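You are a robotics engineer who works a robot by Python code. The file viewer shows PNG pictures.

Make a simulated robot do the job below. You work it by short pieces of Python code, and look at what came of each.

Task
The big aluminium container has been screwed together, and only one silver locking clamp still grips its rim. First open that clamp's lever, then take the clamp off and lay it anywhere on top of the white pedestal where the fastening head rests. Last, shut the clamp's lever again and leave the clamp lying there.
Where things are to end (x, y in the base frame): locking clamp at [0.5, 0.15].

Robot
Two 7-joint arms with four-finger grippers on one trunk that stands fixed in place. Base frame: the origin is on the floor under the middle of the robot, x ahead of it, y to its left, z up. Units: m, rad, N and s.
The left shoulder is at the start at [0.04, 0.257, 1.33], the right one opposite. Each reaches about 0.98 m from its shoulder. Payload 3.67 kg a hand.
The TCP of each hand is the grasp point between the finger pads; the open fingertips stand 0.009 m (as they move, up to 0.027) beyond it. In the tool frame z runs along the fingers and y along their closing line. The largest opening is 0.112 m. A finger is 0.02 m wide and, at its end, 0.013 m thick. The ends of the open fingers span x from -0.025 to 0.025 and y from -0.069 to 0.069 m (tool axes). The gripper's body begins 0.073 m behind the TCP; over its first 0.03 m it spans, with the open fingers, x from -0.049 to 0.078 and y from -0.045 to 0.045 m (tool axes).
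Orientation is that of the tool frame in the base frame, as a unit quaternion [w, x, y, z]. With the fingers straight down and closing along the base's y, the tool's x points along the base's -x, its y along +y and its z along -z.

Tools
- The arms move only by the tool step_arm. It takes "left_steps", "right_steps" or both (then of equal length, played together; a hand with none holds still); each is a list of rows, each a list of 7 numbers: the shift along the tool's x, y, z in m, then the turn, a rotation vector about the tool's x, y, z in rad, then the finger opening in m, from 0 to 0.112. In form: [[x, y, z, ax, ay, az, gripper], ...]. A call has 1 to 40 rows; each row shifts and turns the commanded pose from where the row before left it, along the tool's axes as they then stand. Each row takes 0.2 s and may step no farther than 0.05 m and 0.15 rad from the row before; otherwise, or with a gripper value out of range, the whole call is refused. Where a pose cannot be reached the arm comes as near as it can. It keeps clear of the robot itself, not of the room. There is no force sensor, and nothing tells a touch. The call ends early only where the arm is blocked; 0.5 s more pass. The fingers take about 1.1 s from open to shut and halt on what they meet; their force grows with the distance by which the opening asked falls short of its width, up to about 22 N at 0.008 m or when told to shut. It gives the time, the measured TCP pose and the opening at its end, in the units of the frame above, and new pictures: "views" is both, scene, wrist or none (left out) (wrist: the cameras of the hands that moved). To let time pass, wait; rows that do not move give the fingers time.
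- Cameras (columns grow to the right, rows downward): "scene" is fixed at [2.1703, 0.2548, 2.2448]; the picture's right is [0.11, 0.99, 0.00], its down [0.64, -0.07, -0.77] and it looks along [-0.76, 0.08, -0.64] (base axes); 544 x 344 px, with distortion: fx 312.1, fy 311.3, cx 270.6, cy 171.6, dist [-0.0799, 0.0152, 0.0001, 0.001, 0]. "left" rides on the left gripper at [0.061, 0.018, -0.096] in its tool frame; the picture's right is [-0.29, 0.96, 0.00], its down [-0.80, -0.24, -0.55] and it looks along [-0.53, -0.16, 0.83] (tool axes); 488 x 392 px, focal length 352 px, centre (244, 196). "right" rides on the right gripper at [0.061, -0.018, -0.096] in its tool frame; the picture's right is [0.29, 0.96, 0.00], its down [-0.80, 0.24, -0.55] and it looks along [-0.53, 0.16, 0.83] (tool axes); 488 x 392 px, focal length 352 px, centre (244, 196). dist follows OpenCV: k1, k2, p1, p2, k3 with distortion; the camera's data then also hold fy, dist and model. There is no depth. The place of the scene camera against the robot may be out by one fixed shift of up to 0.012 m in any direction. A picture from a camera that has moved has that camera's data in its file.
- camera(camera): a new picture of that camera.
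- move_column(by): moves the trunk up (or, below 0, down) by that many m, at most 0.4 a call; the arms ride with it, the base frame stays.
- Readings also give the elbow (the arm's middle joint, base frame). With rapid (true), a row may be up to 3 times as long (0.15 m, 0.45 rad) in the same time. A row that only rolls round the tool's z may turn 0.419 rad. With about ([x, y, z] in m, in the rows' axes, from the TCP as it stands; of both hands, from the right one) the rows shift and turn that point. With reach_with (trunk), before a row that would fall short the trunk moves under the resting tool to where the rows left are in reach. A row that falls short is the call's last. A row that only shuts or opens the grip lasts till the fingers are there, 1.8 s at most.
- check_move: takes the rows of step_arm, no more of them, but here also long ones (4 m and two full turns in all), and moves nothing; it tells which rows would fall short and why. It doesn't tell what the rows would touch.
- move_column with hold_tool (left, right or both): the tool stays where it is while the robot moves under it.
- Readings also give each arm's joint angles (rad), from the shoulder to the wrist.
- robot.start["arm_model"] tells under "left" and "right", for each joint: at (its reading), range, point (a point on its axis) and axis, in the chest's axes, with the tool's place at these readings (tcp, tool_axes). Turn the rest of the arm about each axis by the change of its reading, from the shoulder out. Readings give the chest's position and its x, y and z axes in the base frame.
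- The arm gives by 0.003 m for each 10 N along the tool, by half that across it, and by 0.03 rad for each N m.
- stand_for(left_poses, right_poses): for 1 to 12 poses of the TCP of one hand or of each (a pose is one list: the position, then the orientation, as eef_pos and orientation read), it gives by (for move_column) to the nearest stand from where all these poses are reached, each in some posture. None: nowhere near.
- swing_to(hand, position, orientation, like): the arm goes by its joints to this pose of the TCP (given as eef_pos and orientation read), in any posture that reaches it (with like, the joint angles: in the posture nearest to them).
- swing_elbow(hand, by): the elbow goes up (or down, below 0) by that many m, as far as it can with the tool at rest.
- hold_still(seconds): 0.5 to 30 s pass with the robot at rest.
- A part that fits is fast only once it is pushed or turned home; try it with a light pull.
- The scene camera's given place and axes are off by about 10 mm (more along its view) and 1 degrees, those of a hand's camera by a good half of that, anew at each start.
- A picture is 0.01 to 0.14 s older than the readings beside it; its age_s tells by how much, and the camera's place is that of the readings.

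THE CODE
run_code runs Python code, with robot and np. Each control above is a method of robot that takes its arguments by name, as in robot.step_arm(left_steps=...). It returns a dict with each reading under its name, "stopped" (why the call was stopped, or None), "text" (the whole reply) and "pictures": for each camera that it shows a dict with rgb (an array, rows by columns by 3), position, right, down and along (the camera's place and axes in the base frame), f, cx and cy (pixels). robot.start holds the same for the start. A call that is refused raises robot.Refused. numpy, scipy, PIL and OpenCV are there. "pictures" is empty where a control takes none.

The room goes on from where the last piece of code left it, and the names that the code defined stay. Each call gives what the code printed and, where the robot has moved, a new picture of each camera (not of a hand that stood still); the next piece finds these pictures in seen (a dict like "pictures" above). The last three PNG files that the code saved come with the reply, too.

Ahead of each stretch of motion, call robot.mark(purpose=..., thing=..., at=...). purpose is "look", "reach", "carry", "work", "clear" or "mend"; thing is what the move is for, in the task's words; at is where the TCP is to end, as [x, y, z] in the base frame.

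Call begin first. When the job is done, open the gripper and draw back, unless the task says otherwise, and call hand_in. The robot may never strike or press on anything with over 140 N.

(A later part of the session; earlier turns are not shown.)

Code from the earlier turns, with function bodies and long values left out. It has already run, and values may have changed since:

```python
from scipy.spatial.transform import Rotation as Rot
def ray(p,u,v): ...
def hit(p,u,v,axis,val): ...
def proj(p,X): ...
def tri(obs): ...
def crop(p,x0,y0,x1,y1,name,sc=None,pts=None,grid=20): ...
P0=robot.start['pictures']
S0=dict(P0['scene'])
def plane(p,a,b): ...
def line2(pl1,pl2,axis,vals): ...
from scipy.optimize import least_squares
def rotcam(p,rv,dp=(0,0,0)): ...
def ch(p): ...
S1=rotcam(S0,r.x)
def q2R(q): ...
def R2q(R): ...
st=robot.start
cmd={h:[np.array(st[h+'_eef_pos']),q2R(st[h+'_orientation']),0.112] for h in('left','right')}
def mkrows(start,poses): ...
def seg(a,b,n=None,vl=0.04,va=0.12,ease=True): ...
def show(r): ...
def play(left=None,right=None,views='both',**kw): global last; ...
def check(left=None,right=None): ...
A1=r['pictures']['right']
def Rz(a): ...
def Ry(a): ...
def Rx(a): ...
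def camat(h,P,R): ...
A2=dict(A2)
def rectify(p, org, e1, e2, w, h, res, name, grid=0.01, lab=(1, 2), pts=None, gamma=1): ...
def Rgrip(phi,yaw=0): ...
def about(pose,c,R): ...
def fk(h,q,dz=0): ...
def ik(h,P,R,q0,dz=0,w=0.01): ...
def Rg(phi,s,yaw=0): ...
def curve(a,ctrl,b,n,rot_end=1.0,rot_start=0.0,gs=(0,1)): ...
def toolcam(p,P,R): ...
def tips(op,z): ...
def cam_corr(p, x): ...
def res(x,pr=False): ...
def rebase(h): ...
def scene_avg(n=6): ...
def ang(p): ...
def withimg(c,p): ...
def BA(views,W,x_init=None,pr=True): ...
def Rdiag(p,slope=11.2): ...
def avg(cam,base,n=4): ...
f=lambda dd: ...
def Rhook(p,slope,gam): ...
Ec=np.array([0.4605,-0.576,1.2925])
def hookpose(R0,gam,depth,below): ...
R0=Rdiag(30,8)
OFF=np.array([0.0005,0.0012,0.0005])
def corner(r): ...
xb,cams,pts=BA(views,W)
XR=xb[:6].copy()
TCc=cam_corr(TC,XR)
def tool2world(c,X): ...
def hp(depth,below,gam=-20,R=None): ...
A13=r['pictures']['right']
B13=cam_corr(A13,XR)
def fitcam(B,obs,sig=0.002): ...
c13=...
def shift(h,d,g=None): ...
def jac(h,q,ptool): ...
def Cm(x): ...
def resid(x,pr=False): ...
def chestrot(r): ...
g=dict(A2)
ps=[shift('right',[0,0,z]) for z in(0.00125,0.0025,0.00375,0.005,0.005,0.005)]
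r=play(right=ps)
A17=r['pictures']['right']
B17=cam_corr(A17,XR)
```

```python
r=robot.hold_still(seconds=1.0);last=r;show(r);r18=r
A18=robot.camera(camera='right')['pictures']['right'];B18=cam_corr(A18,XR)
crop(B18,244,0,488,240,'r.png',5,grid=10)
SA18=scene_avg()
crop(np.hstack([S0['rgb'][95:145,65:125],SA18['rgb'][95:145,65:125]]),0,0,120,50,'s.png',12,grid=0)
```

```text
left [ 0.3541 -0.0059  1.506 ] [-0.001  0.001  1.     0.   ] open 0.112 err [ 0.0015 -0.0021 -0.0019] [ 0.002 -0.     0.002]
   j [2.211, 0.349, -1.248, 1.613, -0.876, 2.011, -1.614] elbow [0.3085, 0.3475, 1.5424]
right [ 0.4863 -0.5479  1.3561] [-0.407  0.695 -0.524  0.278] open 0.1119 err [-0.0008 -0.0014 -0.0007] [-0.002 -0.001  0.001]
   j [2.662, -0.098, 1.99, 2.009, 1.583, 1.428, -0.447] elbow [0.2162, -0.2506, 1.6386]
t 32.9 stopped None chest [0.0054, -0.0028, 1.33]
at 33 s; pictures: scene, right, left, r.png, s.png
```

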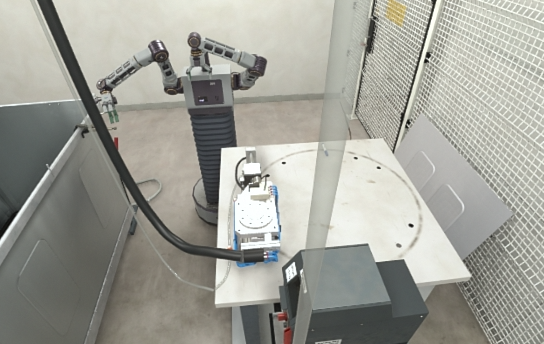

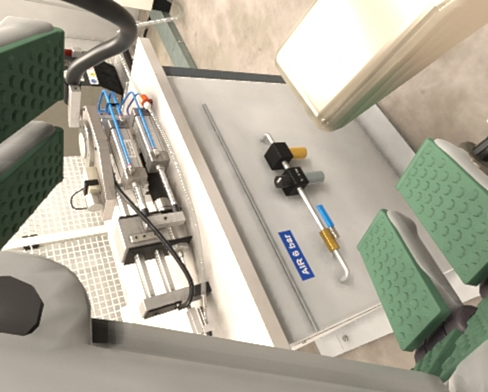

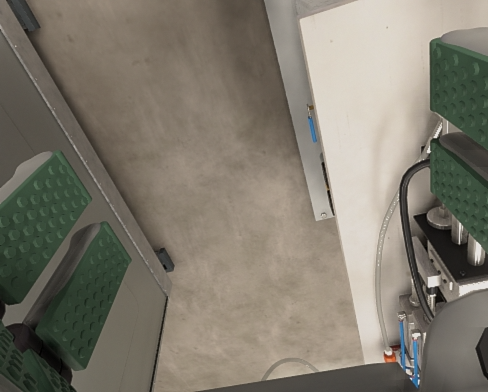

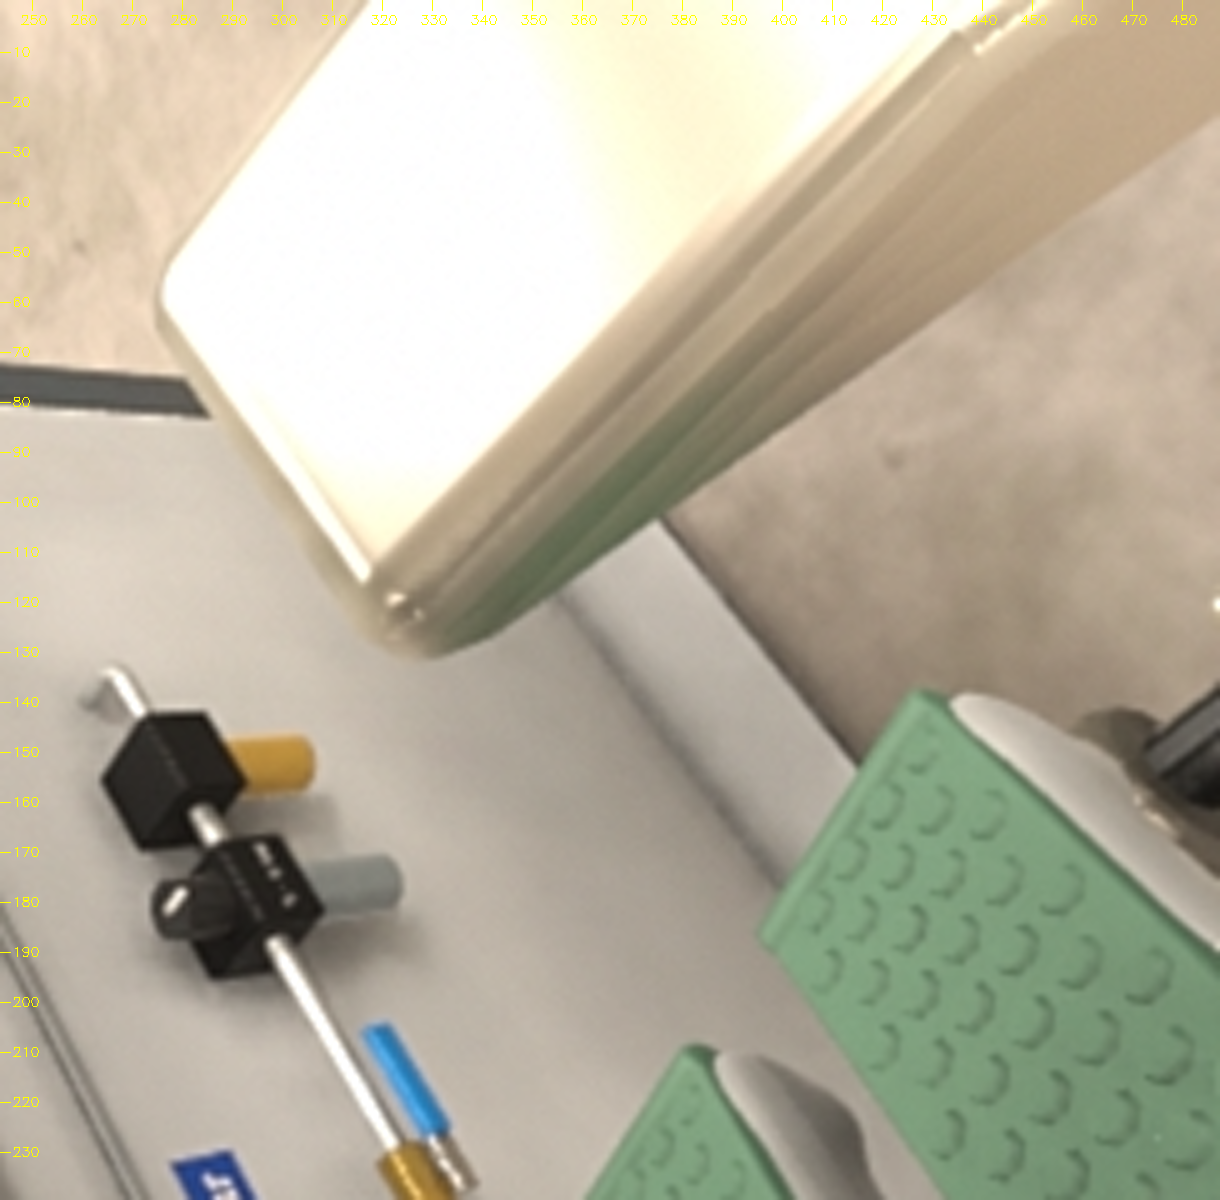

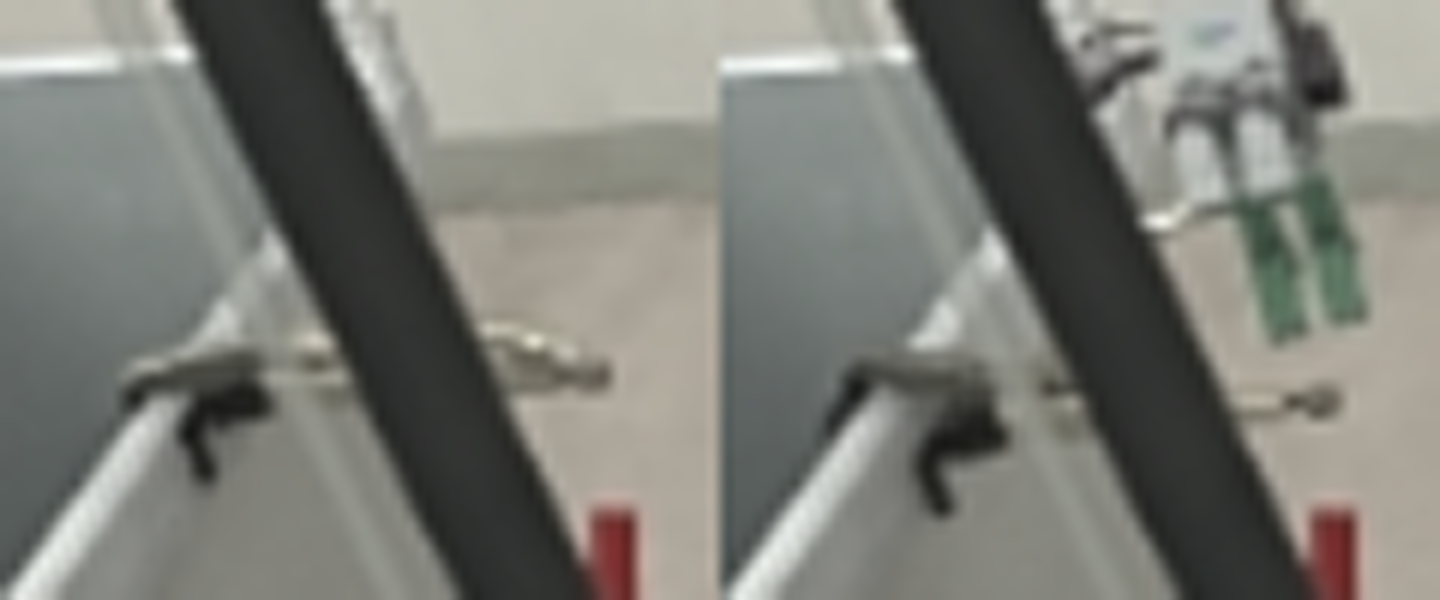

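```python
PIV0=np.array([0.4696,-0.7062,1.3068])
def T(x,X): # x: pivot shift(3), rotvec(3)
    return PIV0+x[:3]+Rot.from_rotvec(x[3:6]).apply(np.array(X)-PIV0)
def dline(c,A,Bp,uv):
    a,b=proj(c,[A,Bp]);n=np.array([-(b-a)[1],(b-a)[0]]);return (np.array(uv)-a)@n/np.linalg.norm(n)
def fl(x):
    o=[proj(B18,T(x,[0.4607,-0.5633,1.2918]))[0]-(329,129),proj(B18,T(x,[0.4610,-0.5637,1.2943]))[0]-(323,121),proj(B18,T(x,[0.4782,-0.5637,1.2943]))[0]-(276,60),proj(B18,T(x,[0.4608,-0.58,1.3045]))[0]-(437,8)]
    o.append([dline(B18,T(x,[0.4605,-0.5633,1.2915]),T(x,[0.4605,-0.6155,1.302]),(488,24)),dline(B18,T(x,[0.4785,-0.5637,1.2943]),T(x,[0.4785,-0.58,1.3045]),(317,0))])
    return np.r_[np.concatenate(o)/2,x[0]/0.003,x[1:3]/0.02,x[4:6]/0.03]
s=least_squares(fl,[0,0,-0.01,0.5,0,0],x_scale=0.01);xl=s.x;print(xl,np.degrees(xl[3:]),s.fun.round(1),np.sqrt(np.diag(np.linalg.inv(s.jac.T@s.jac))))
print('pivot',T(xl,PIV0),'tail',T(xl,[0.4696,-0.5635,1.293]))
print('shaft at knob face',hit(B18,478,151,0,0.4696))
# scene: correct by the closed-state knob
off=proj(S1,[[0.4696,-0.562,1.277]])[0]-np.array([114.3,126.2]);print(off)
for nm,uv in(('knob',(114.6,128)),('prong',(83,137.5)),('inner bar',(75.8,126.5)),('inner prong',(74,130.5)),('old prong',(82,135)),('old inner bar',(75.5,127.5))): print(nm,hit(S1,*(np.array(uv)+off),0,0.4696))
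crop(SA18,65,100,125,145,'s.png',20,grid=5)
```

```text
[ 0.0012  0.0035 -0.0278  0.8281  0.0527  0.0366] [47.4492  3.0216  2.095 ] [-1.3  2.   1.6  0.2  0.5 -2.4 -0.3  0.5  0.7 -0.   0.4  0.2 -1.4  1.8
  1.2] [0.0019 0.0032 0.0034 0.0324 0.0185 0.0146]
pivot [ 0.4708 -0.7027  1.279 ] tail [ 0.4682 -0.5961  1.3749]
shaft at knob face [ 0.4696 -0.5701  1.2601]
[-1.7116 -0.3914]
knob [ 0.4696 -0.5642  1.2642]
prong [ 0.4696 -0.7815  1.2116]
inner bar [ 0.4696 -0.7954  1.2931]
inner prong [ 0.4696 -0.8174  1.2661]
old prong [ 0.4696 -0.7808  1.2302]
old inner bar [ 0.4696 -0.7999  1.2863]
at 33 s; pictures: s.png
```

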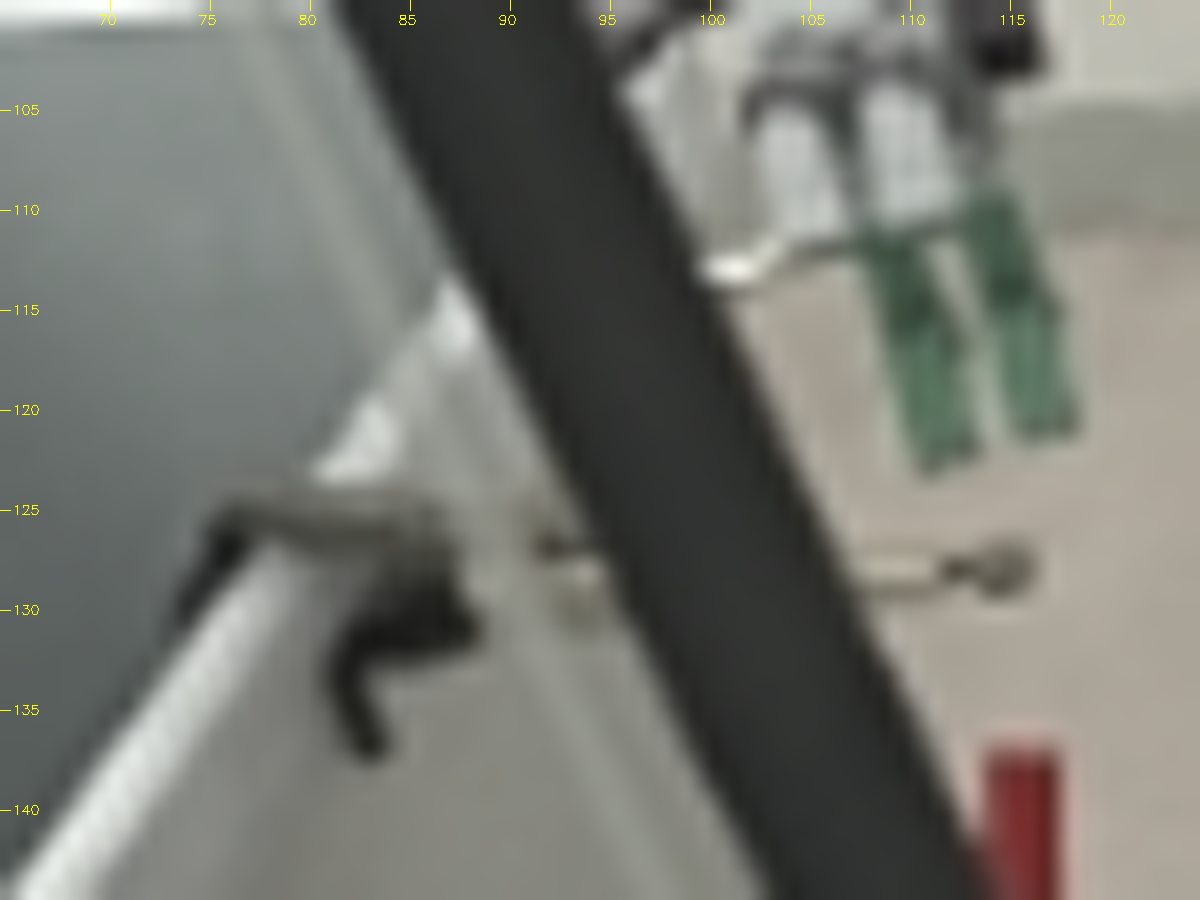

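```python
key=np.array([[0.47,-0.815,1.27],[0.44,-0.77,1.22],[0.47,-0.70,1.285],[0.47,-0.596,1.372],[0.47,-0.56,1.26]])
def camat2(P,R):
    q={k:R.apply(TCc[k]) for k in('right','down','along')};q['position']=np.array(P)+R.apply(TCc['position']);q.update(f=351.6,cx=244.,cy=196.);return q
q=np.array(last['right_joint angles'])
for P,p,g in(([0.36,-0.70,1.385],45,15),([0.36,-0.71,1.385],42,20),([0.345,-0.70,1.385],40,22),([0.35,-0.72,1.39],45,18)):
    R=Rdiag(p,0)*Ry(g);c=camat2(P,R);qq,e=ik('right',np.array(P),R,q)
    print(P,p,g,proj(c,key).round().tolist(),c['position'],qq.round(2),round(e,3))
for phi in(0,10,-10):
    qq,e=ik('right',np.array([0.47,-0.71,1.29]),Rg(phi,1),np.array([2.1,0,1.6,1.3,1.1,1.8,0.25]));print(phi,qq.round(2),e)
    qq,e=ik('right',np.array([0.47,-0.70,1.37]),Rg(phi,1),np.array([2.1,0,1.6,1.3,1.1,1.8,0.25]));print(phi,qq.round(2),e)
```

```text
[0.36, -0.7, 1.385] 45 15 [[275.0, -63.0], [326.0, 40.0], [215.0, 111.0], [74.0, 264.0], [195.0, 269.0]] [ 0.2948 -0.7283  1.4718] [ 2.57 -0.1   1.65  1.98  1.47  1.19 -0.3 ] 0.0
[0.36, -0.71, 1.385] 42 20 [[274.0, -14.0], [325.0, 77.0], [217.0, 145.0], [75.0, 296.0], [198.0, 303.0]] [ 0.2888 -0.7288  1.4697] [ 2.58 -0.12  1.66  2.02  1.57  1.11 -0.35] 0.0
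[0.345, -0.7, 1.385] 40 22 [[267.0, -16.0], [317.0, 72.0], [213.0, 136.0], [71.0, 276.0], [194.0, 295.0]] [ 0.2705 -0.715   1.4675] [ 2.6  -0.16  1.65  2.1   1.61  1.09 -0.41] 0.0
[0.35, -0.72, 1.39] 45 18 [[255.0, -10.0], [304.0, 78.0], [201.0, 145.0], [66.0, 293.0], [184.0, 294.0]] [ 0.2839 -0.7426  1.4778] [ 2.57 -0.08  1.62  1.96  1.48  1.16 -0.32] 0.0
0 [2.   0.11 1.61 1.23 1.13 1.63 0.22] 6.988120841603125e-06
0 [2.1  0.12 1.54 1.12 1.08 1.75 0.27] 1.9316278469552467e-05
10 [ 1.96 -0.01  1.57  1.37  1.15  1.48  0.19] 2.480223992395624e-05
10 [2.05 0.   1.5  1.26 1.08 1.6  0.23] 9.81007646800712e-06
-10 [2.03 0.24 1.66 1.08 1.13 1.78 0.27] 3.068052333464005e-05
-10 [2.13 0.25 1.59 0.97 1.09 1.9  0.33] 5.3483847975393404e-05
at 33 s; pictures: none, as the robot has not moved
```

```python
V=(np.array([0.358,-0.715,1.39]),Rdiag(43,0)*Ry(26),0.112)
print(proj(camat2(V[0],V[1]),key).round().tolist())
c0=cmd['right']
ps=curve(c0,[c0[0]+c0[1].apply([0,0,-0.09]),[0.36,-0.63,1.41]],V,12,rot_start=0.15)
ps+=[ps[-1]]
rows=np.array(mkrows(cmd['right'],ps));print(np.linalg.norm(rows[:,:3],axis=1).max(),np.linalg.norm(rows[:,3:6],axis=1).max())
for p in ps: print(p[0],p[0]+p[1].apply([0.025,0.0565,0.009]),p[0]+p[1].apply([0.025,-0.0565,0.009]))
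c=check(right=ps)
```

```text
[[261.0, 24.0], [310.0, 107.0], [210.0, 172.0], [67.0, 325.0], [190.0, 333.0]]
0.02249791201573729 0.08520980966773871
[ 0.4789 -0.5494  1.3619] [ 0.4653 -0.5776  1.3079] [ 0.5218 -0.564   1.4048]
[ 0.4642 -0.5556  1.3704] [ 0.4507 -0.5838  1.3163] [ 0.5072 -0.5702  1.4133]
[ 0.4461 -0.5651  1.3798] [ 0.4305 -0.594   1.3267] [ 0.4889 -0.5807  1.4225]
[ 0.4285 -0.5767  1.3876] [ 0.4098 -0.6064  1.336 ] [ 0.4709 -0.5938  1.4302]
[ 0.412  -0.5906  1.3938] [ 0.39   -0.6207  1.3437] [ 0.4538 -0.6092  1.4362]
[ 0.3969 -0.6068  1.398 ] [ 0.3718 -0.6371  1.3495] [ 0.4381 -0.6268  1.4404]
[ 0.3839 -0.625   1.4002] [ 0.3557 -0.6551  1.3534] [ 0.4244 -0.6463  1.4426]
[ 0.3733 -0.6448  1.4004] [ 0.3421 -0.6746  1.3553] [ 0.413  -0.6675  1.4429]
[ 0.3655 -0.6659  1.3988] [ 0.3313 -0.6949  1.3554] [ 0.4043 -0.6898  1.4415]
[ 0.3606 -0.6876  1.3957] [ 0.3234 -0.7156  1.3541] [ 0.3983 -0.7127  1.4386]
[ 0.3585 -0.7051  1.3922] [ 0.3191 -0.7322  1.3521] [ 0.3954 -0.7311  1.4354]
[ 0.358 -0.715  1.39 ] [ 0.3174 -0.7414  1.3506] [ 0.3944 -0.7414  1.4333]
[ 0.358 -0.715  1.39 ] [ 0.3174 -0.7414  1.3506] [ 0.3944 -0.7414  1.4333]
every row is in reach
at 33 s; pictures: scene
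```

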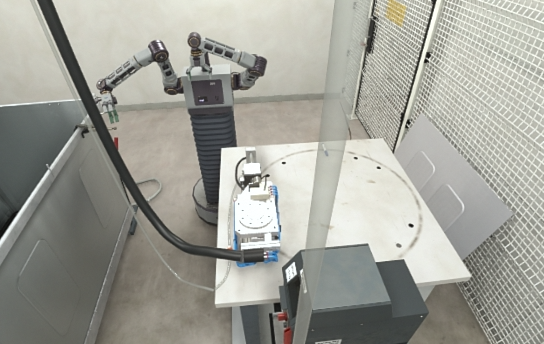

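```python
V=(np.array([0.352,-0.712,1.39]),Rdiag(42,0)*Ry(24),0.112)
print(proj(camat2(V[0],V[1]),key).round().tolist())
ps=curve(c0,[c0[0]+c0[1].apply([0,0,-0.09]),[0.355,-0.63,1.41]],V,11,rot_start=0.15)
ps+=[ps[-1]]
robot.mark(purpose='reach',thing='locking clamp',at=V[0].tolist())
r=play(right=ps);r19=r
A19=avg('right',r['pictures']['right']);B19=cam_corr(A19,XR)
crop(B19,0,0,488,392,'r.png',3)
rectify(B19,[0.461,-0.54,1.40],[0,-1,0],[0,0,-1],0.30,0.21,0.0002,'side.png')
```

```text
[[263.0, 12.0], [312.0, 95.0], [211.0, 160.0], [70.0, 307.0], [192.0, 318.0]]
left [ 0.3541 -0.0056  1.5062] [-0.001  0.001  1.     0.   ] open 0.112 err [ 0.0015 -0.0018 -0.0017] [ 0.002 -0.     0.002]
   j [2.211, 0.351, -1.246, 1.614, -0.878, 2.011, -1.614] elbow [0.3077, 0.3511, 1.5424]
right [ 0.3507 -0.7132  1.3894] [ 0.149 -0.572  0.691 -0.415] open 0.1119 err [-0.0013 -0.0012 -0.0006] [ 0.002 -0.004  0.001]
   j [2.529, -0.154, 1.604, 2.065, 1.628, 1.114, -0.375] elbow [0.2454, -0.2373, 1.6187]
t 35.4 stopped None chest [0.0051, -0.003, 1.3299]
at 35 s; pictures: scene, right, r.png, side.png
```

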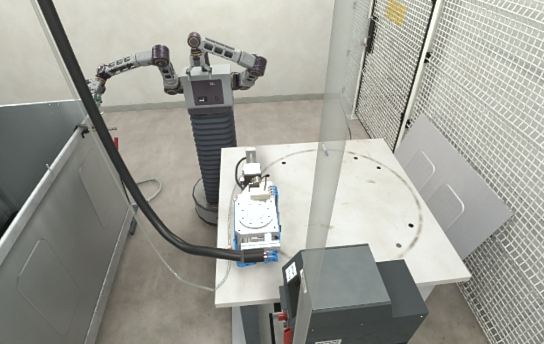

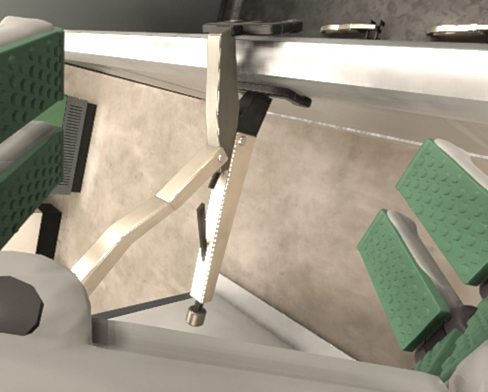

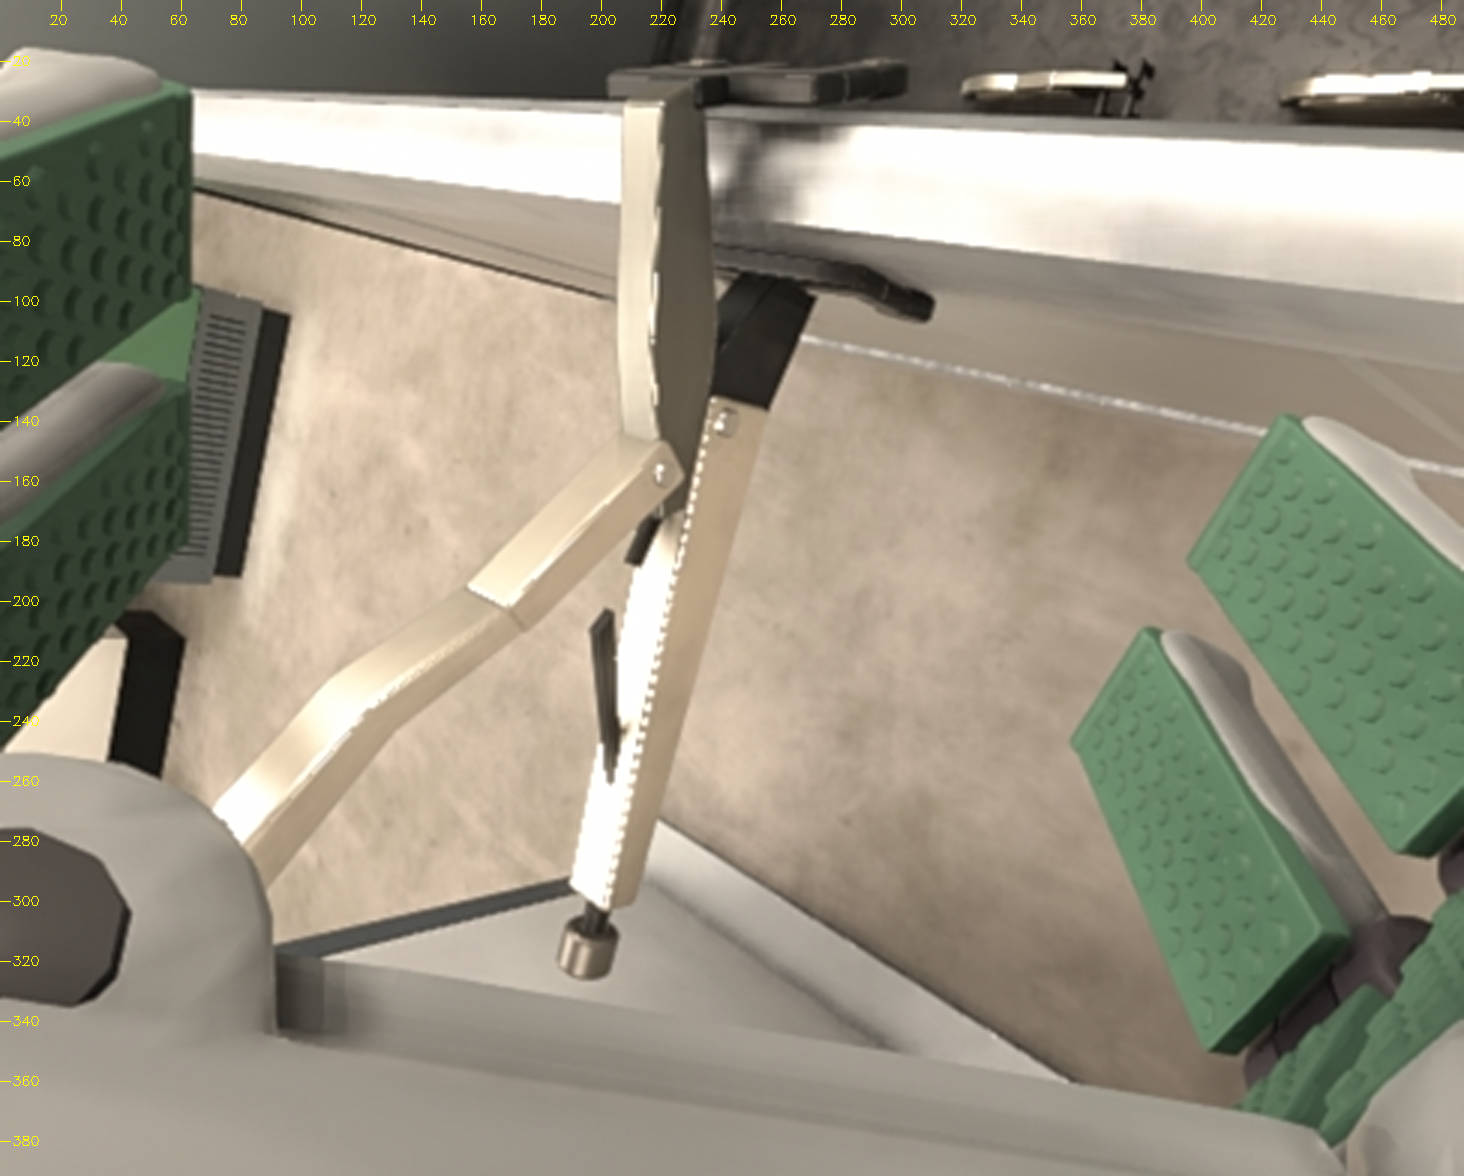

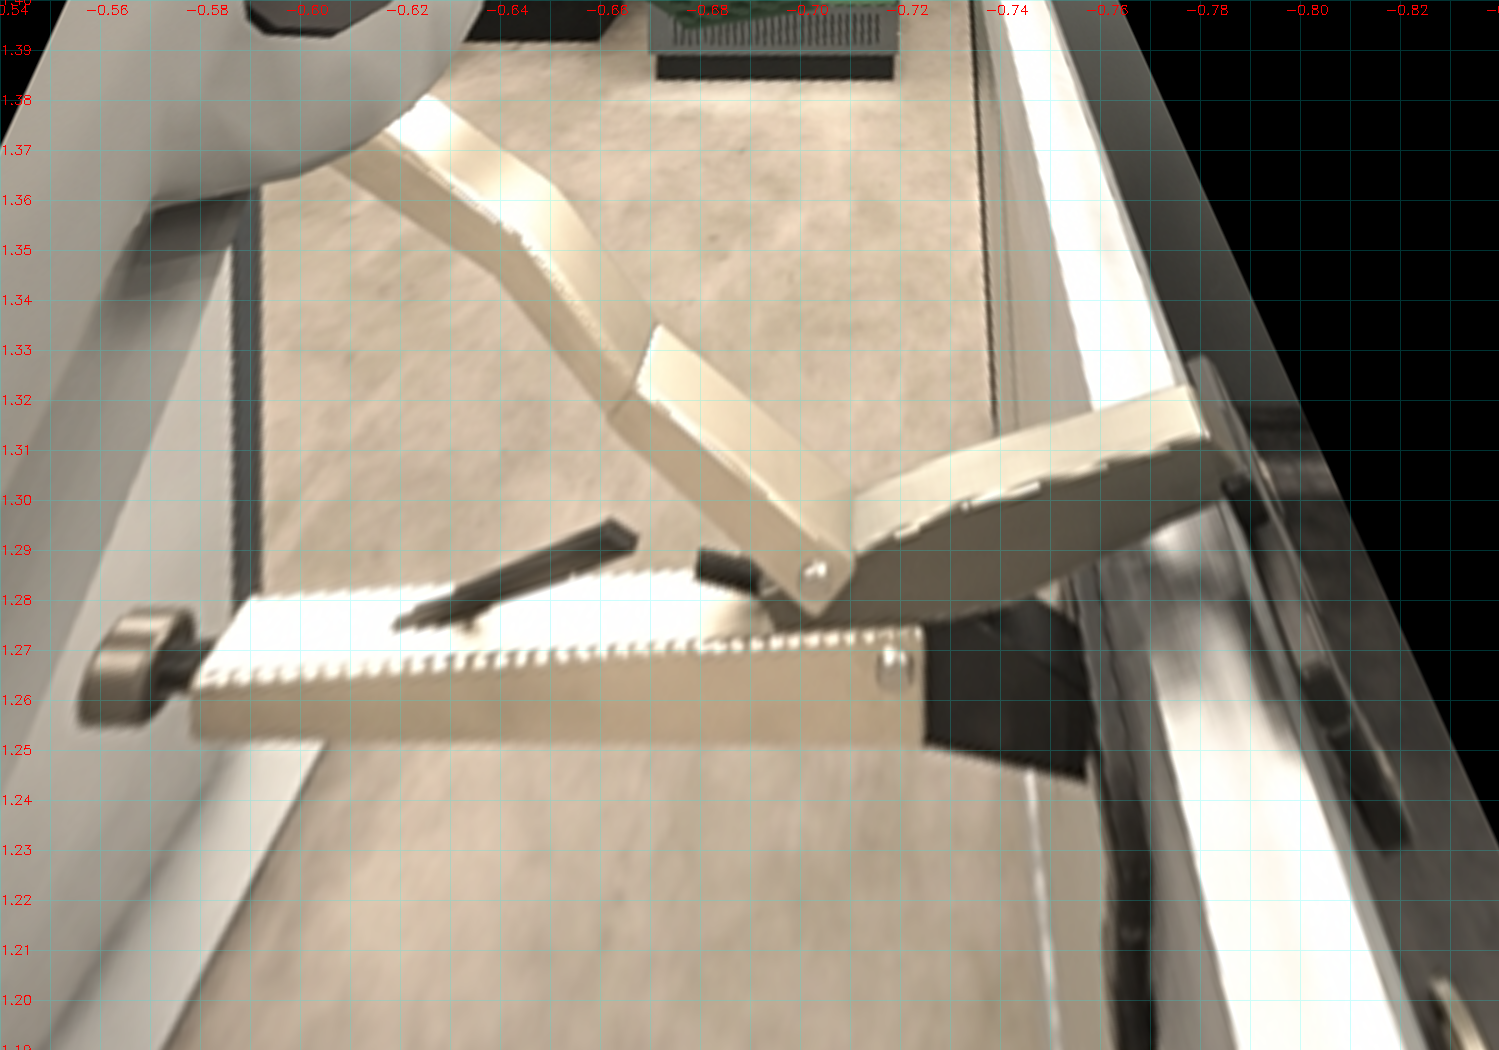

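```python
def fb(x):
    o=[proj(B19,T(x,X))[0]-uv for X,uv in(([0.4600,-0.7226,1.2890],(241.5,140.5)),([0.4608,-0.7285,1.271],(255.5,137)),(pts['ht'],(202,302)),(pts['hb'],(210,301)),([0.4781,-0.5801,1.2818],(189.5,295)),([0.4696,-0.5625,1.277],(195.5,316)),([0.4600,-0.7062,1.3068],(219,157)))]
    return np.r_[np.concatenate(o)/0.8,x[0]/0.004,x[4:6]/0.03]
s=least_squares(fb,[0,0,-0.02,0,0,0],x_scale=0.01);xbody=s.x;print(xbody,np.degrees(xbody[3:]),s.fun.round(1),np.sqrt(np.diag(np.linalg.inv(s.jac.T@s.jac))))
# left camera: calibrate on its fingertips
L0=P0['left'];TL=toolcam(L0,np.array(st['left_eef_pos']),q2R(st['left_orientation']))
fl_=np.array([(58.5,150),(91,199),(105,221),(131,260),(429.5,39),(429.5,109),(429.5,139),(429.5,191)])
def rl(x):
    return np.r_[((proj(cam_corr(TL,x),tips(0.1134,0.0088))-fl_)/1.2).ravel(),x[:3]/0.008,x[3:]/0.005,(proj(cam_corr(L0,x),pts['bolt2'])[0]-(323.3,214))/1.5]
s=least_squares(rl,np.zeros(6),x_scale=0.01);XL=s.x;print(XL,s.fun.round(1))
L0c=cam_corr(L0,XL)
print('corner',tri([(L0c,299,19),(S1,221,148.3)]))
crop(B13,100,10,330,360,'a.png',3)
rectify(L0c,[0.80,0.36,1.0],[0,-1,0],[-1,0,0],0.36,0.46,0.0005,'l.png',lab=(1,0),grid=0.02)
rectify(SA18,[0.90,0.56,1.0],[0,-1,0],[-1,0,0],0.56,0.56,0.0006,'s.png',lab=(1,0),grid=0.02)
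```

```text
[ 0.0035  0.0036 -0.0239  0.0175  0.0029  0.0081] [1.0036 0.1689 0.4653] [-1.2 -0.4  0.2 -0.1 -0.2  1.4  1.5  0.8 -0.2 -1.4 -1.  -0.7  0.9  0.4
  0.9  0.1  0.3] [0.0019 0.0004 0.0021 0.0125 0.0202 0.0111]
[-0.0008  0.001  -0.0006 -0.0014  0.0027  0.0054] [-0.1 -0.2 -0.   0.3  0.2  0.1 -0.5 -0.4 -0.4  0.6  0.   0.1  0.2 -0.1
  0.5 -0.6 -0.1  0.1 -0.1 -0.3  0.5  1.1  0.1  0. ]
corner (array([0.3906, 0.0713, 1.0026]), [0.001, 0.001])
at 35 s; pictures: a.png, l.png, s.png
```

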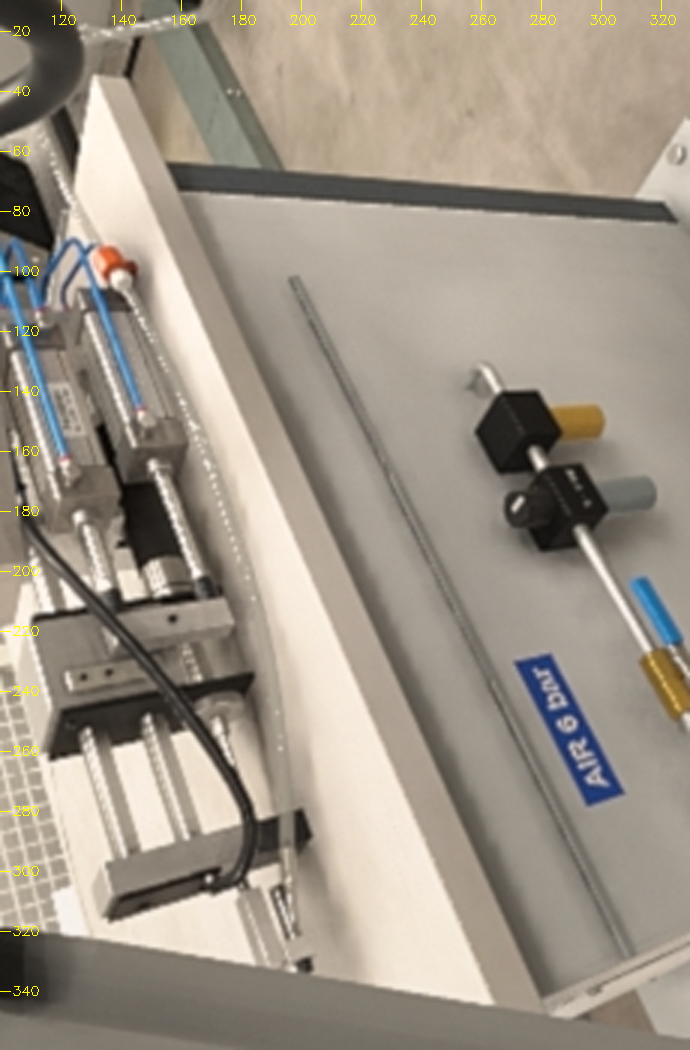

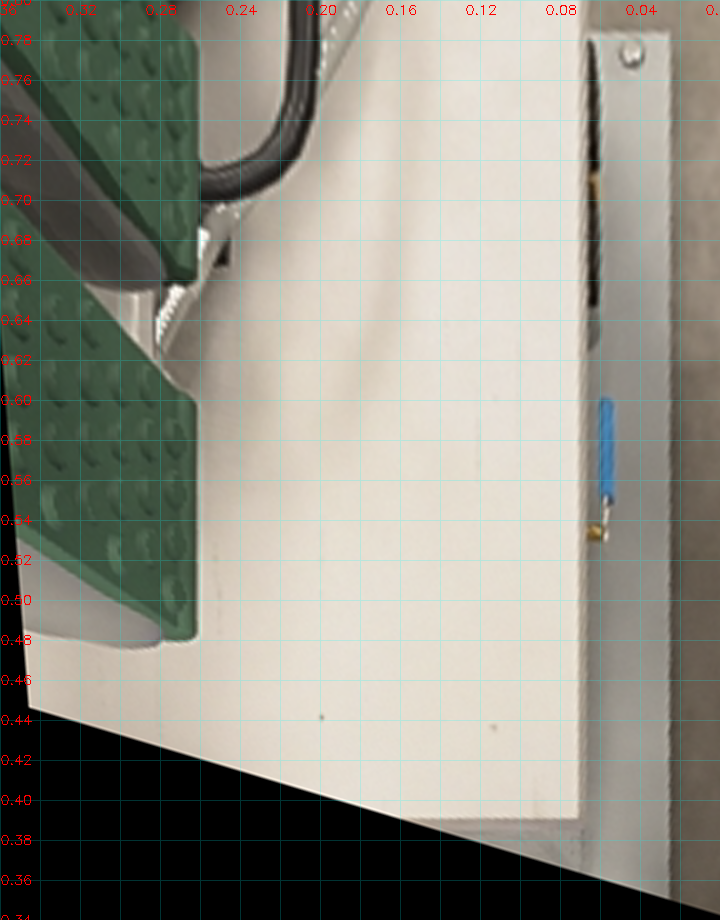

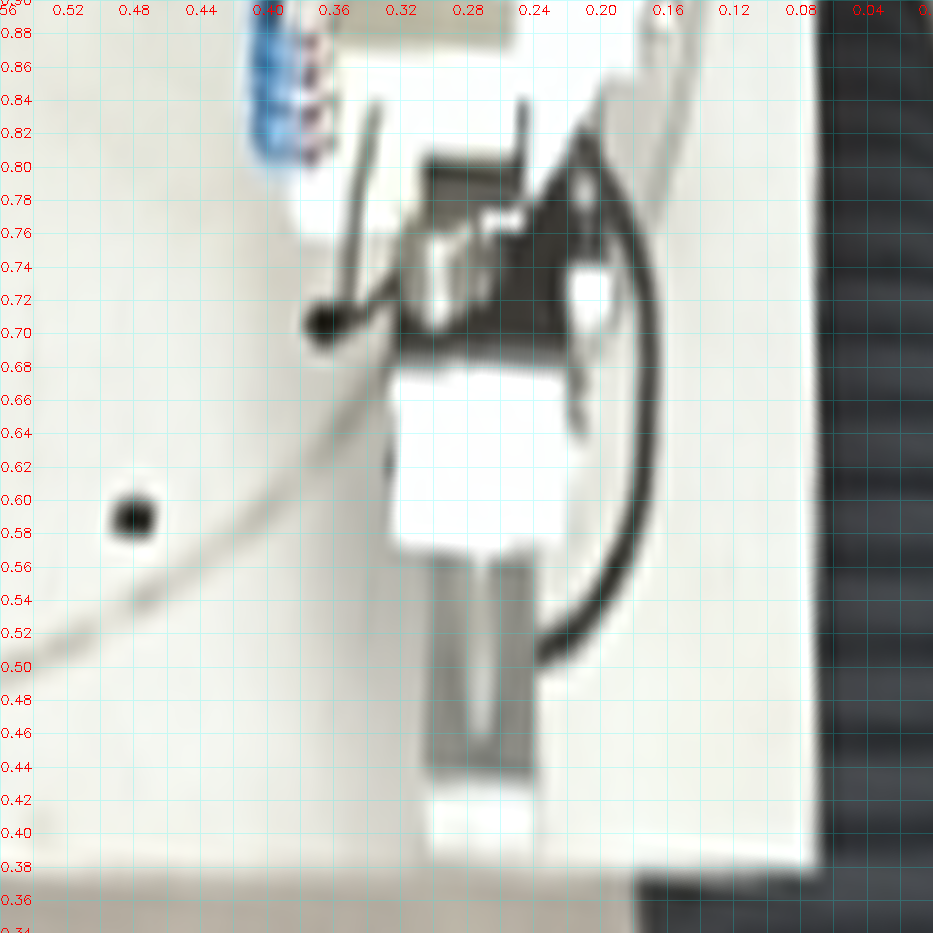

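```python
crop(L0,280,0,400,380,'l.png',3)
crop(A13,120,20,300,360,'a.png',3)
pe=plane(L0c,(299,19),(366,362));pr_=plane(c13,(130,35),(265,344))
print(line2(pe,pr_,0,[0.4,0.55,0.8,1.2]))
print('scene',line2(plane(S1,(221,148.3),(215.2,304)),pr_,0,[0.4,0.55,0.8,1.2]))
print('far corner',tri([(c13,130,35),(S1,215.2,304)]))
for uv in((130,303),(135,316),(203,285),(190,332),(183,295)): print(uv,hit(c13,*uv,1,0.24))
```

```text
[[0.4    0.0713 0.9935]
 [0.55   0.0717 0.994 ]
 [0.8    0.0725 0.9949]
 [1.2    0.0737 0.9963]]
scene [[0.4    0.071  0.9936]
 [0.55   0.0716 0.9941]
 [0.8    0.0726 0.9948]
 [1.2    0.0743 0.9959]]
far corner (array([1.5196, 0.0726, 1.0015]), [0.0044, 0.0044])
(130, 303) [0.6845 0.24   1.194 ]
(135, 316) [0.6508 0.24   1.191 ]
(203, 285) [0.6764 0.24   1.0003]
(190, 332) [0.5727 0.24   1.0769]
(183, 295) [0.666  0.24   1.0624]
at 35 s; pictures: l.png, a.png
```

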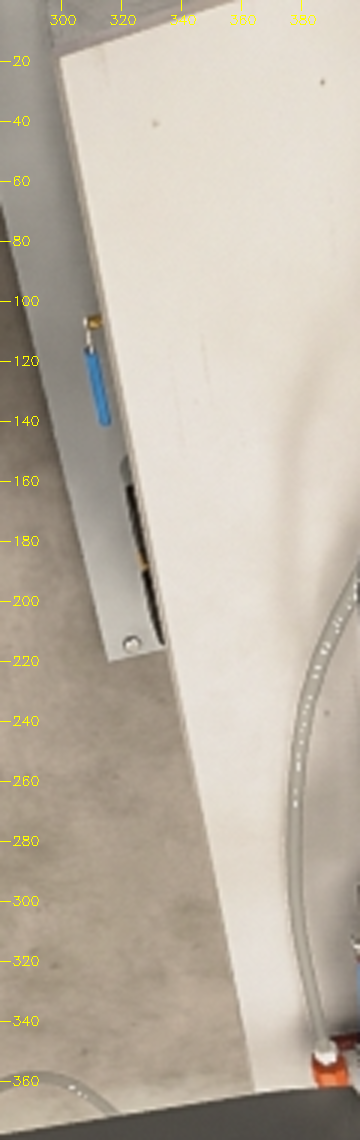

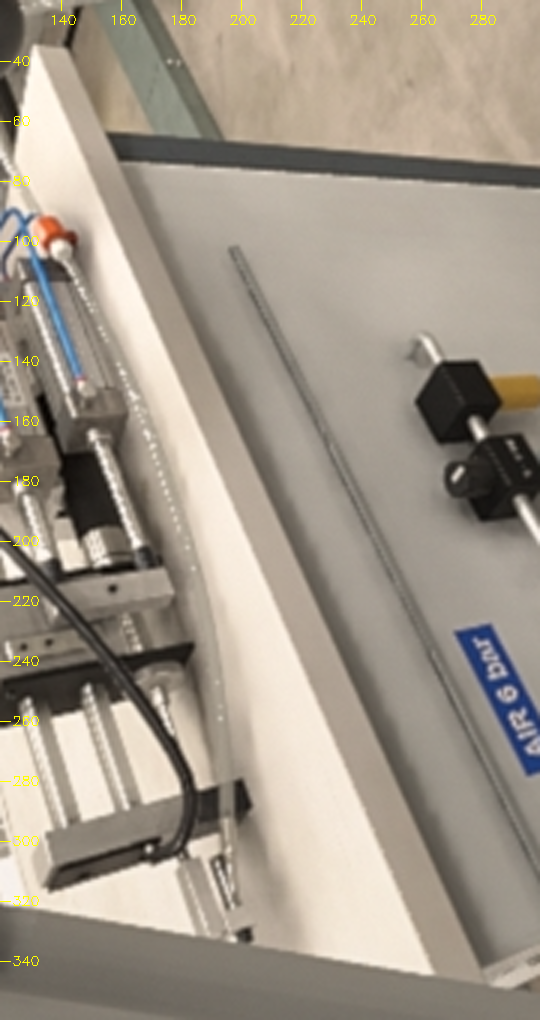

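```python
GP=(np.array([0.4712,-0.7105,1.2835])+OFF,Rg(-5,1),0.05)
ps=curve(cmd['right'],[[0.43,-0.716,1.41],[0.4717,-0.720,1.41],[0.4717,-0.716,1.36]],GP,14,rot_end=0.62,gs=(0.1,0.6))
ps+=[ps[-1]]
for p in ps:
    g=p[2];tz=0.027-0.018*(g/0.112)**2
    print(p[0],round(g,3),p[0]+p[1].apply([-0.025,-g/2,tz]),p[0]+p[1].apply([-0.025,g/2,tz]),p[0]+p[1].apply([-0.049,0,-0.073]))
rows=np.array(mkrows(cmd['right'],ps));print(np.linalg.norm(rows[:,:3],axis=1).max(),np.linalg.norm(rows[:,3:6],axis=1).max())
c=check(right=ps)
```

```text
[ 0.3595 -0.7124  1.3919] 0.112 [ 0.4117 -0.6934  1.4193] [ 0.3329 -0.6921  1.3397] [ 0.3254 -0.6393  1.4268]
[ 0.3728 -0.7131  1.395 ] 0.112 [ 0.4268 -0.6942  1.4188] [ 0.3415 -0.6909  1.3463] [ 0.3404 -0.6426  1.4363]
[ 0.3897 -0.7141  1.3983] 0.102 [ 0.4429 -0.6955  1.4122] [ 0.3585 -0.691   1.3549] [ 0.3601 -0.6472  1.4471]
[ 0.4066 -0.715   1.4004] 0.092 [ 0.4575 -0.6961  1.4051] [ 0.3762 -0.6912  1.362 ] [ 0.3809 -0.6521  1.4561]
[ 0.4238 -0.7159  1.4006] 0.082 [ 0.4707 -0.6958  1.397 ] [ 0.3943 -0.6914  1.3667] [ 0.4026 -0.6573  1.4625]
[ 0.4405 -0.7167  1.397 ] 0.072 [ 0.482  -0.6949  1.3864] [ 0.4124 -0.6915  1.3672] [ 0.4246 -0.6625  1.4644]
[ 0.4546 -0.7168  1.3875] 0.062 [ 0.4896 -0.693   1.3713] [ 0.4281 -0.691   1.3614] [ 0.4446 -0.6673  1.4595]
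[ 0.4635 -0.7163  1.373 ] 0.052 [ 0.4912 -0.6903  1.3528] [ 0.4388 -0.6897  1.35  ] [ 0.46   -0.6714  1.4485]
[ 0.4681 -0.7152  1.3565] 0.05 [ 0.4931 -0.6883  1.3354] [ 0.4431 -0.6883  1.3354] [ 0.4681 -0.6728  1.4335]
[ 0.4703 -0.714   1.3395] 0.05 [ 0.4953 -0.687   1.3184] [ 0.4453 -0.687   1.3184] [ 0.4703 -0.6715  1.4165]
[ 0.4713 -0.7126  1.3225] 0.05 [ 0.4963 -0.6857  1.3013] [ 0.4463 -0.6857  1.3013] [ 0.4713 -0.6702  1.3995]
[ 0.4716 -0.7112  1.3054] 0.05 [ 0.4966 -0.6842  1.2842] [ 0.4466 -0.6842  1.2842] [ 0.4716 -0.6687  1.3824]
[ 0.4717 -0.71    1.2917] 0.05 [ 0.4967 -0.683   1.2705] [ 0.4467 -0.683   1.2705] [ 0.4717 -0.6675  1.3687]
[ 0.4717 -0.7093  1.284 ] 0.05 [ 0.4967 -0.6824  1.2629] [ 0.4467 -0.6824  1.2629] [ 0.4717 -0.6668  1.361 ]
[ 0.4717 -0.7093  1.284 ] 0.05 [ 0.4967 -0.6824  1.2629] [ 0.4467 -0.6824  1.2629] [ 0.4717 -0.6668  1.361 ]
0.017161353477363556 0.1252874773800161
every row is in reach
at 35 s; pictures: scene
```

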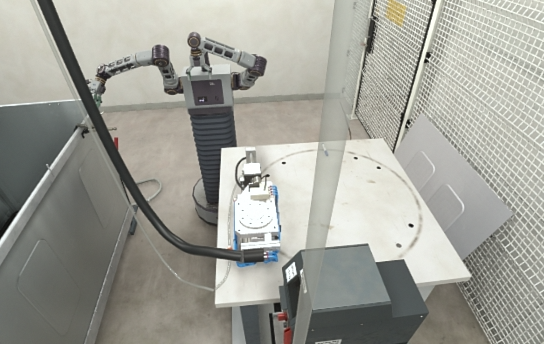

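```python
robot.mark(purpose='reach',thing='locking clamp',at=GP[0].tolist())
r=play(right=ps);r20=r
A20=r['pictures']['right'];B20=cam_corr(A20,XR)
bodypts=[[0.4696+dx,y,z] for dx in(-0.0088,0.0088) for y,z in((-0.7285,1.295),(-0.5801,1.2818))]
xb2=np.array([0.0016,0.0036,-0.0228,0.015,0,0.004]);xl2=xb2.copy();xl2[3]=0.80
levpts=[[0.4696+dx,y,z] for dx in(-0.0085,0.0085) for y,z in((-0.711,1.314),(-0.6505,1.3063),(-0.6155,1.3112))]
crop(B20,0,0,488,392,'r.png',3,pts=proj(B20,[T(xb2,X) for X in bodypts]+[T(xl2,X) for X in levpts]))
```

```text
left [ 0.3519 -0.0042  1.5077] [-0.001  0.001  1.     0.   ] open 0.112 err [-0.0007 -0.0004 -0.0002] [ 0.002 -0.     0.002]
   j [2.211, 0.354, -1.246, 1.618, -0.874, 2.011, -1.611] elbow [0.3057, 0.3501, 1.5423]
right [ 0.4716 -0.7121  1.2849] [ 0.033 -0.705  0.708  0.03 ] open 0.0501 err [-0.0001 -0.0028  0.0009] [ 0.004 -0.002  0.004]
   j [2.107, 0.173, 1.733, 1.189, 1.016, 1.632, 0.262] elbow [0.3332, -0.3483, 1.5002]
t 38.6 stopped None chest [0.0061, -0.0018, 1.3296]
at 39 s; pictures: scene, right, r.png
```

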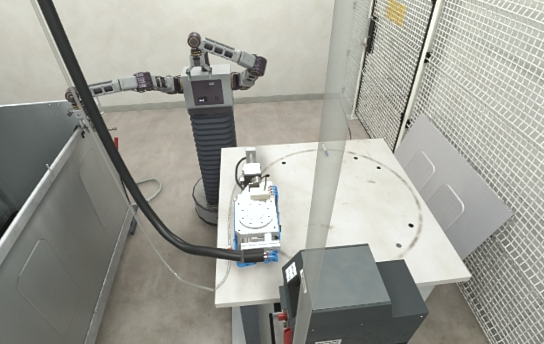

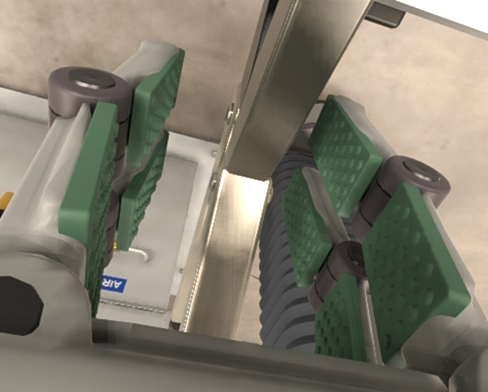

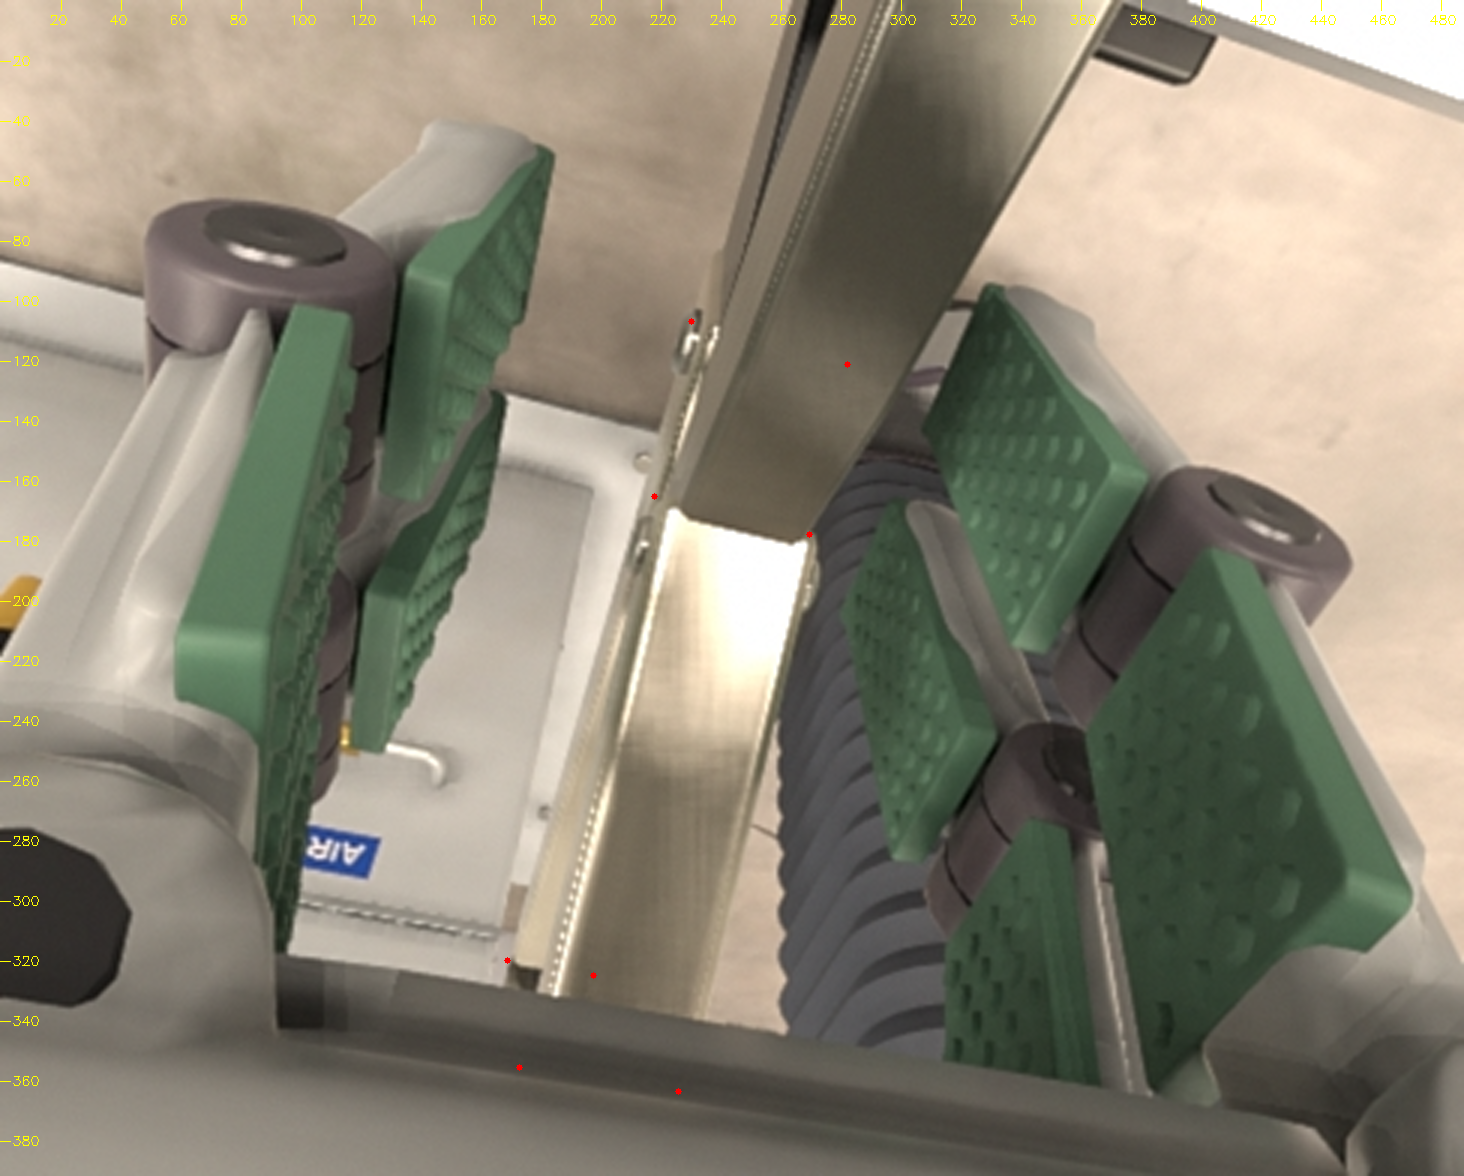

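```python
r=play(right=[shift('right',[0,0,0],0.0)],views='wrist');r21=r;A21=r['pictures']['right']
if 0.014<r['right_opening']<0.026:
    Gc=tuple(cmd['right'])
    U=(Gc[0]+[0,0.012,0.06],Gc[1],0.0)
    ps=curve(Gc,[Gc[0]+[0,0.002,0.035]],U,6);ps+=[ps[-1]]
    robot.mark(purpose='carry',thing='locking clamp',at=U[0].tolist())
    r=play(right=ps);r22=r;A22=r['pictures']['right']
    crop(np.hstack([A21['rgb'],A22['rgb']]),0,0,976,392,'r.png',2,grid=0)
    SA22=scene_avg()
    crop(SA22,60,85,130,145,'s.png',14,grid=5)
```

```text
left [ 0.3515 -0.0043  1.5079] [-0.001  0.001  1.     0.   ] open 0.112 err [-0.0011 -0.0005  0.    ] [ 0.002 -0.     0.002]
   j [2.211, 0.353, -1.246, 1.618, -0.876, 2.011, -1.613] elbow [0.3055, 0.3519, 1.5419]
right [ 0.4693 -0.7119  1.2845] [ 0.032 -0.705  0.708  0.033] open 0.0172 err [-0.0024 -0.0026  0.0005] [-0.001 -0.005  0.004]
   j [2.105, 0.178, 1.733, 1.183, 1.014, 1.635, 0.264] elbow [0.3368, -0.3497, 1.5008]
t 39.4 stopped None chest [0.0041, -0.001, 1.3292]
left [ 0.3522 -0.0045  1.5076] [-0.001  0.001  1.     0.   ] open 0.112 err [-0.0004 -0.0007 -0.0003] [ 0.002 -0.     0.002]
   j [2.211, 0.354, -1.244, 1.62, -0.874, 2.011, -1.611] elbow [0.3071, 0.3507, 1.5412]
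right [ 0.4705 -0.6982  1.3464] [ 0.031 -0.705  0.708  0.032] open 0.0172 err [-0.0012 -0.0009  0.0024] [-0.001 -0.002  0.004]
   j [2.166, 0.155, 1.676, 1.133, 0.986, 1.73, 0.297] elbow [0.3247, -0.3415, 1.5217]
t 41.8 stopped None chest [0.0058, -0.0024, 1.3288]
at 42 s; pictures: scene, right, r.png, s.png
```

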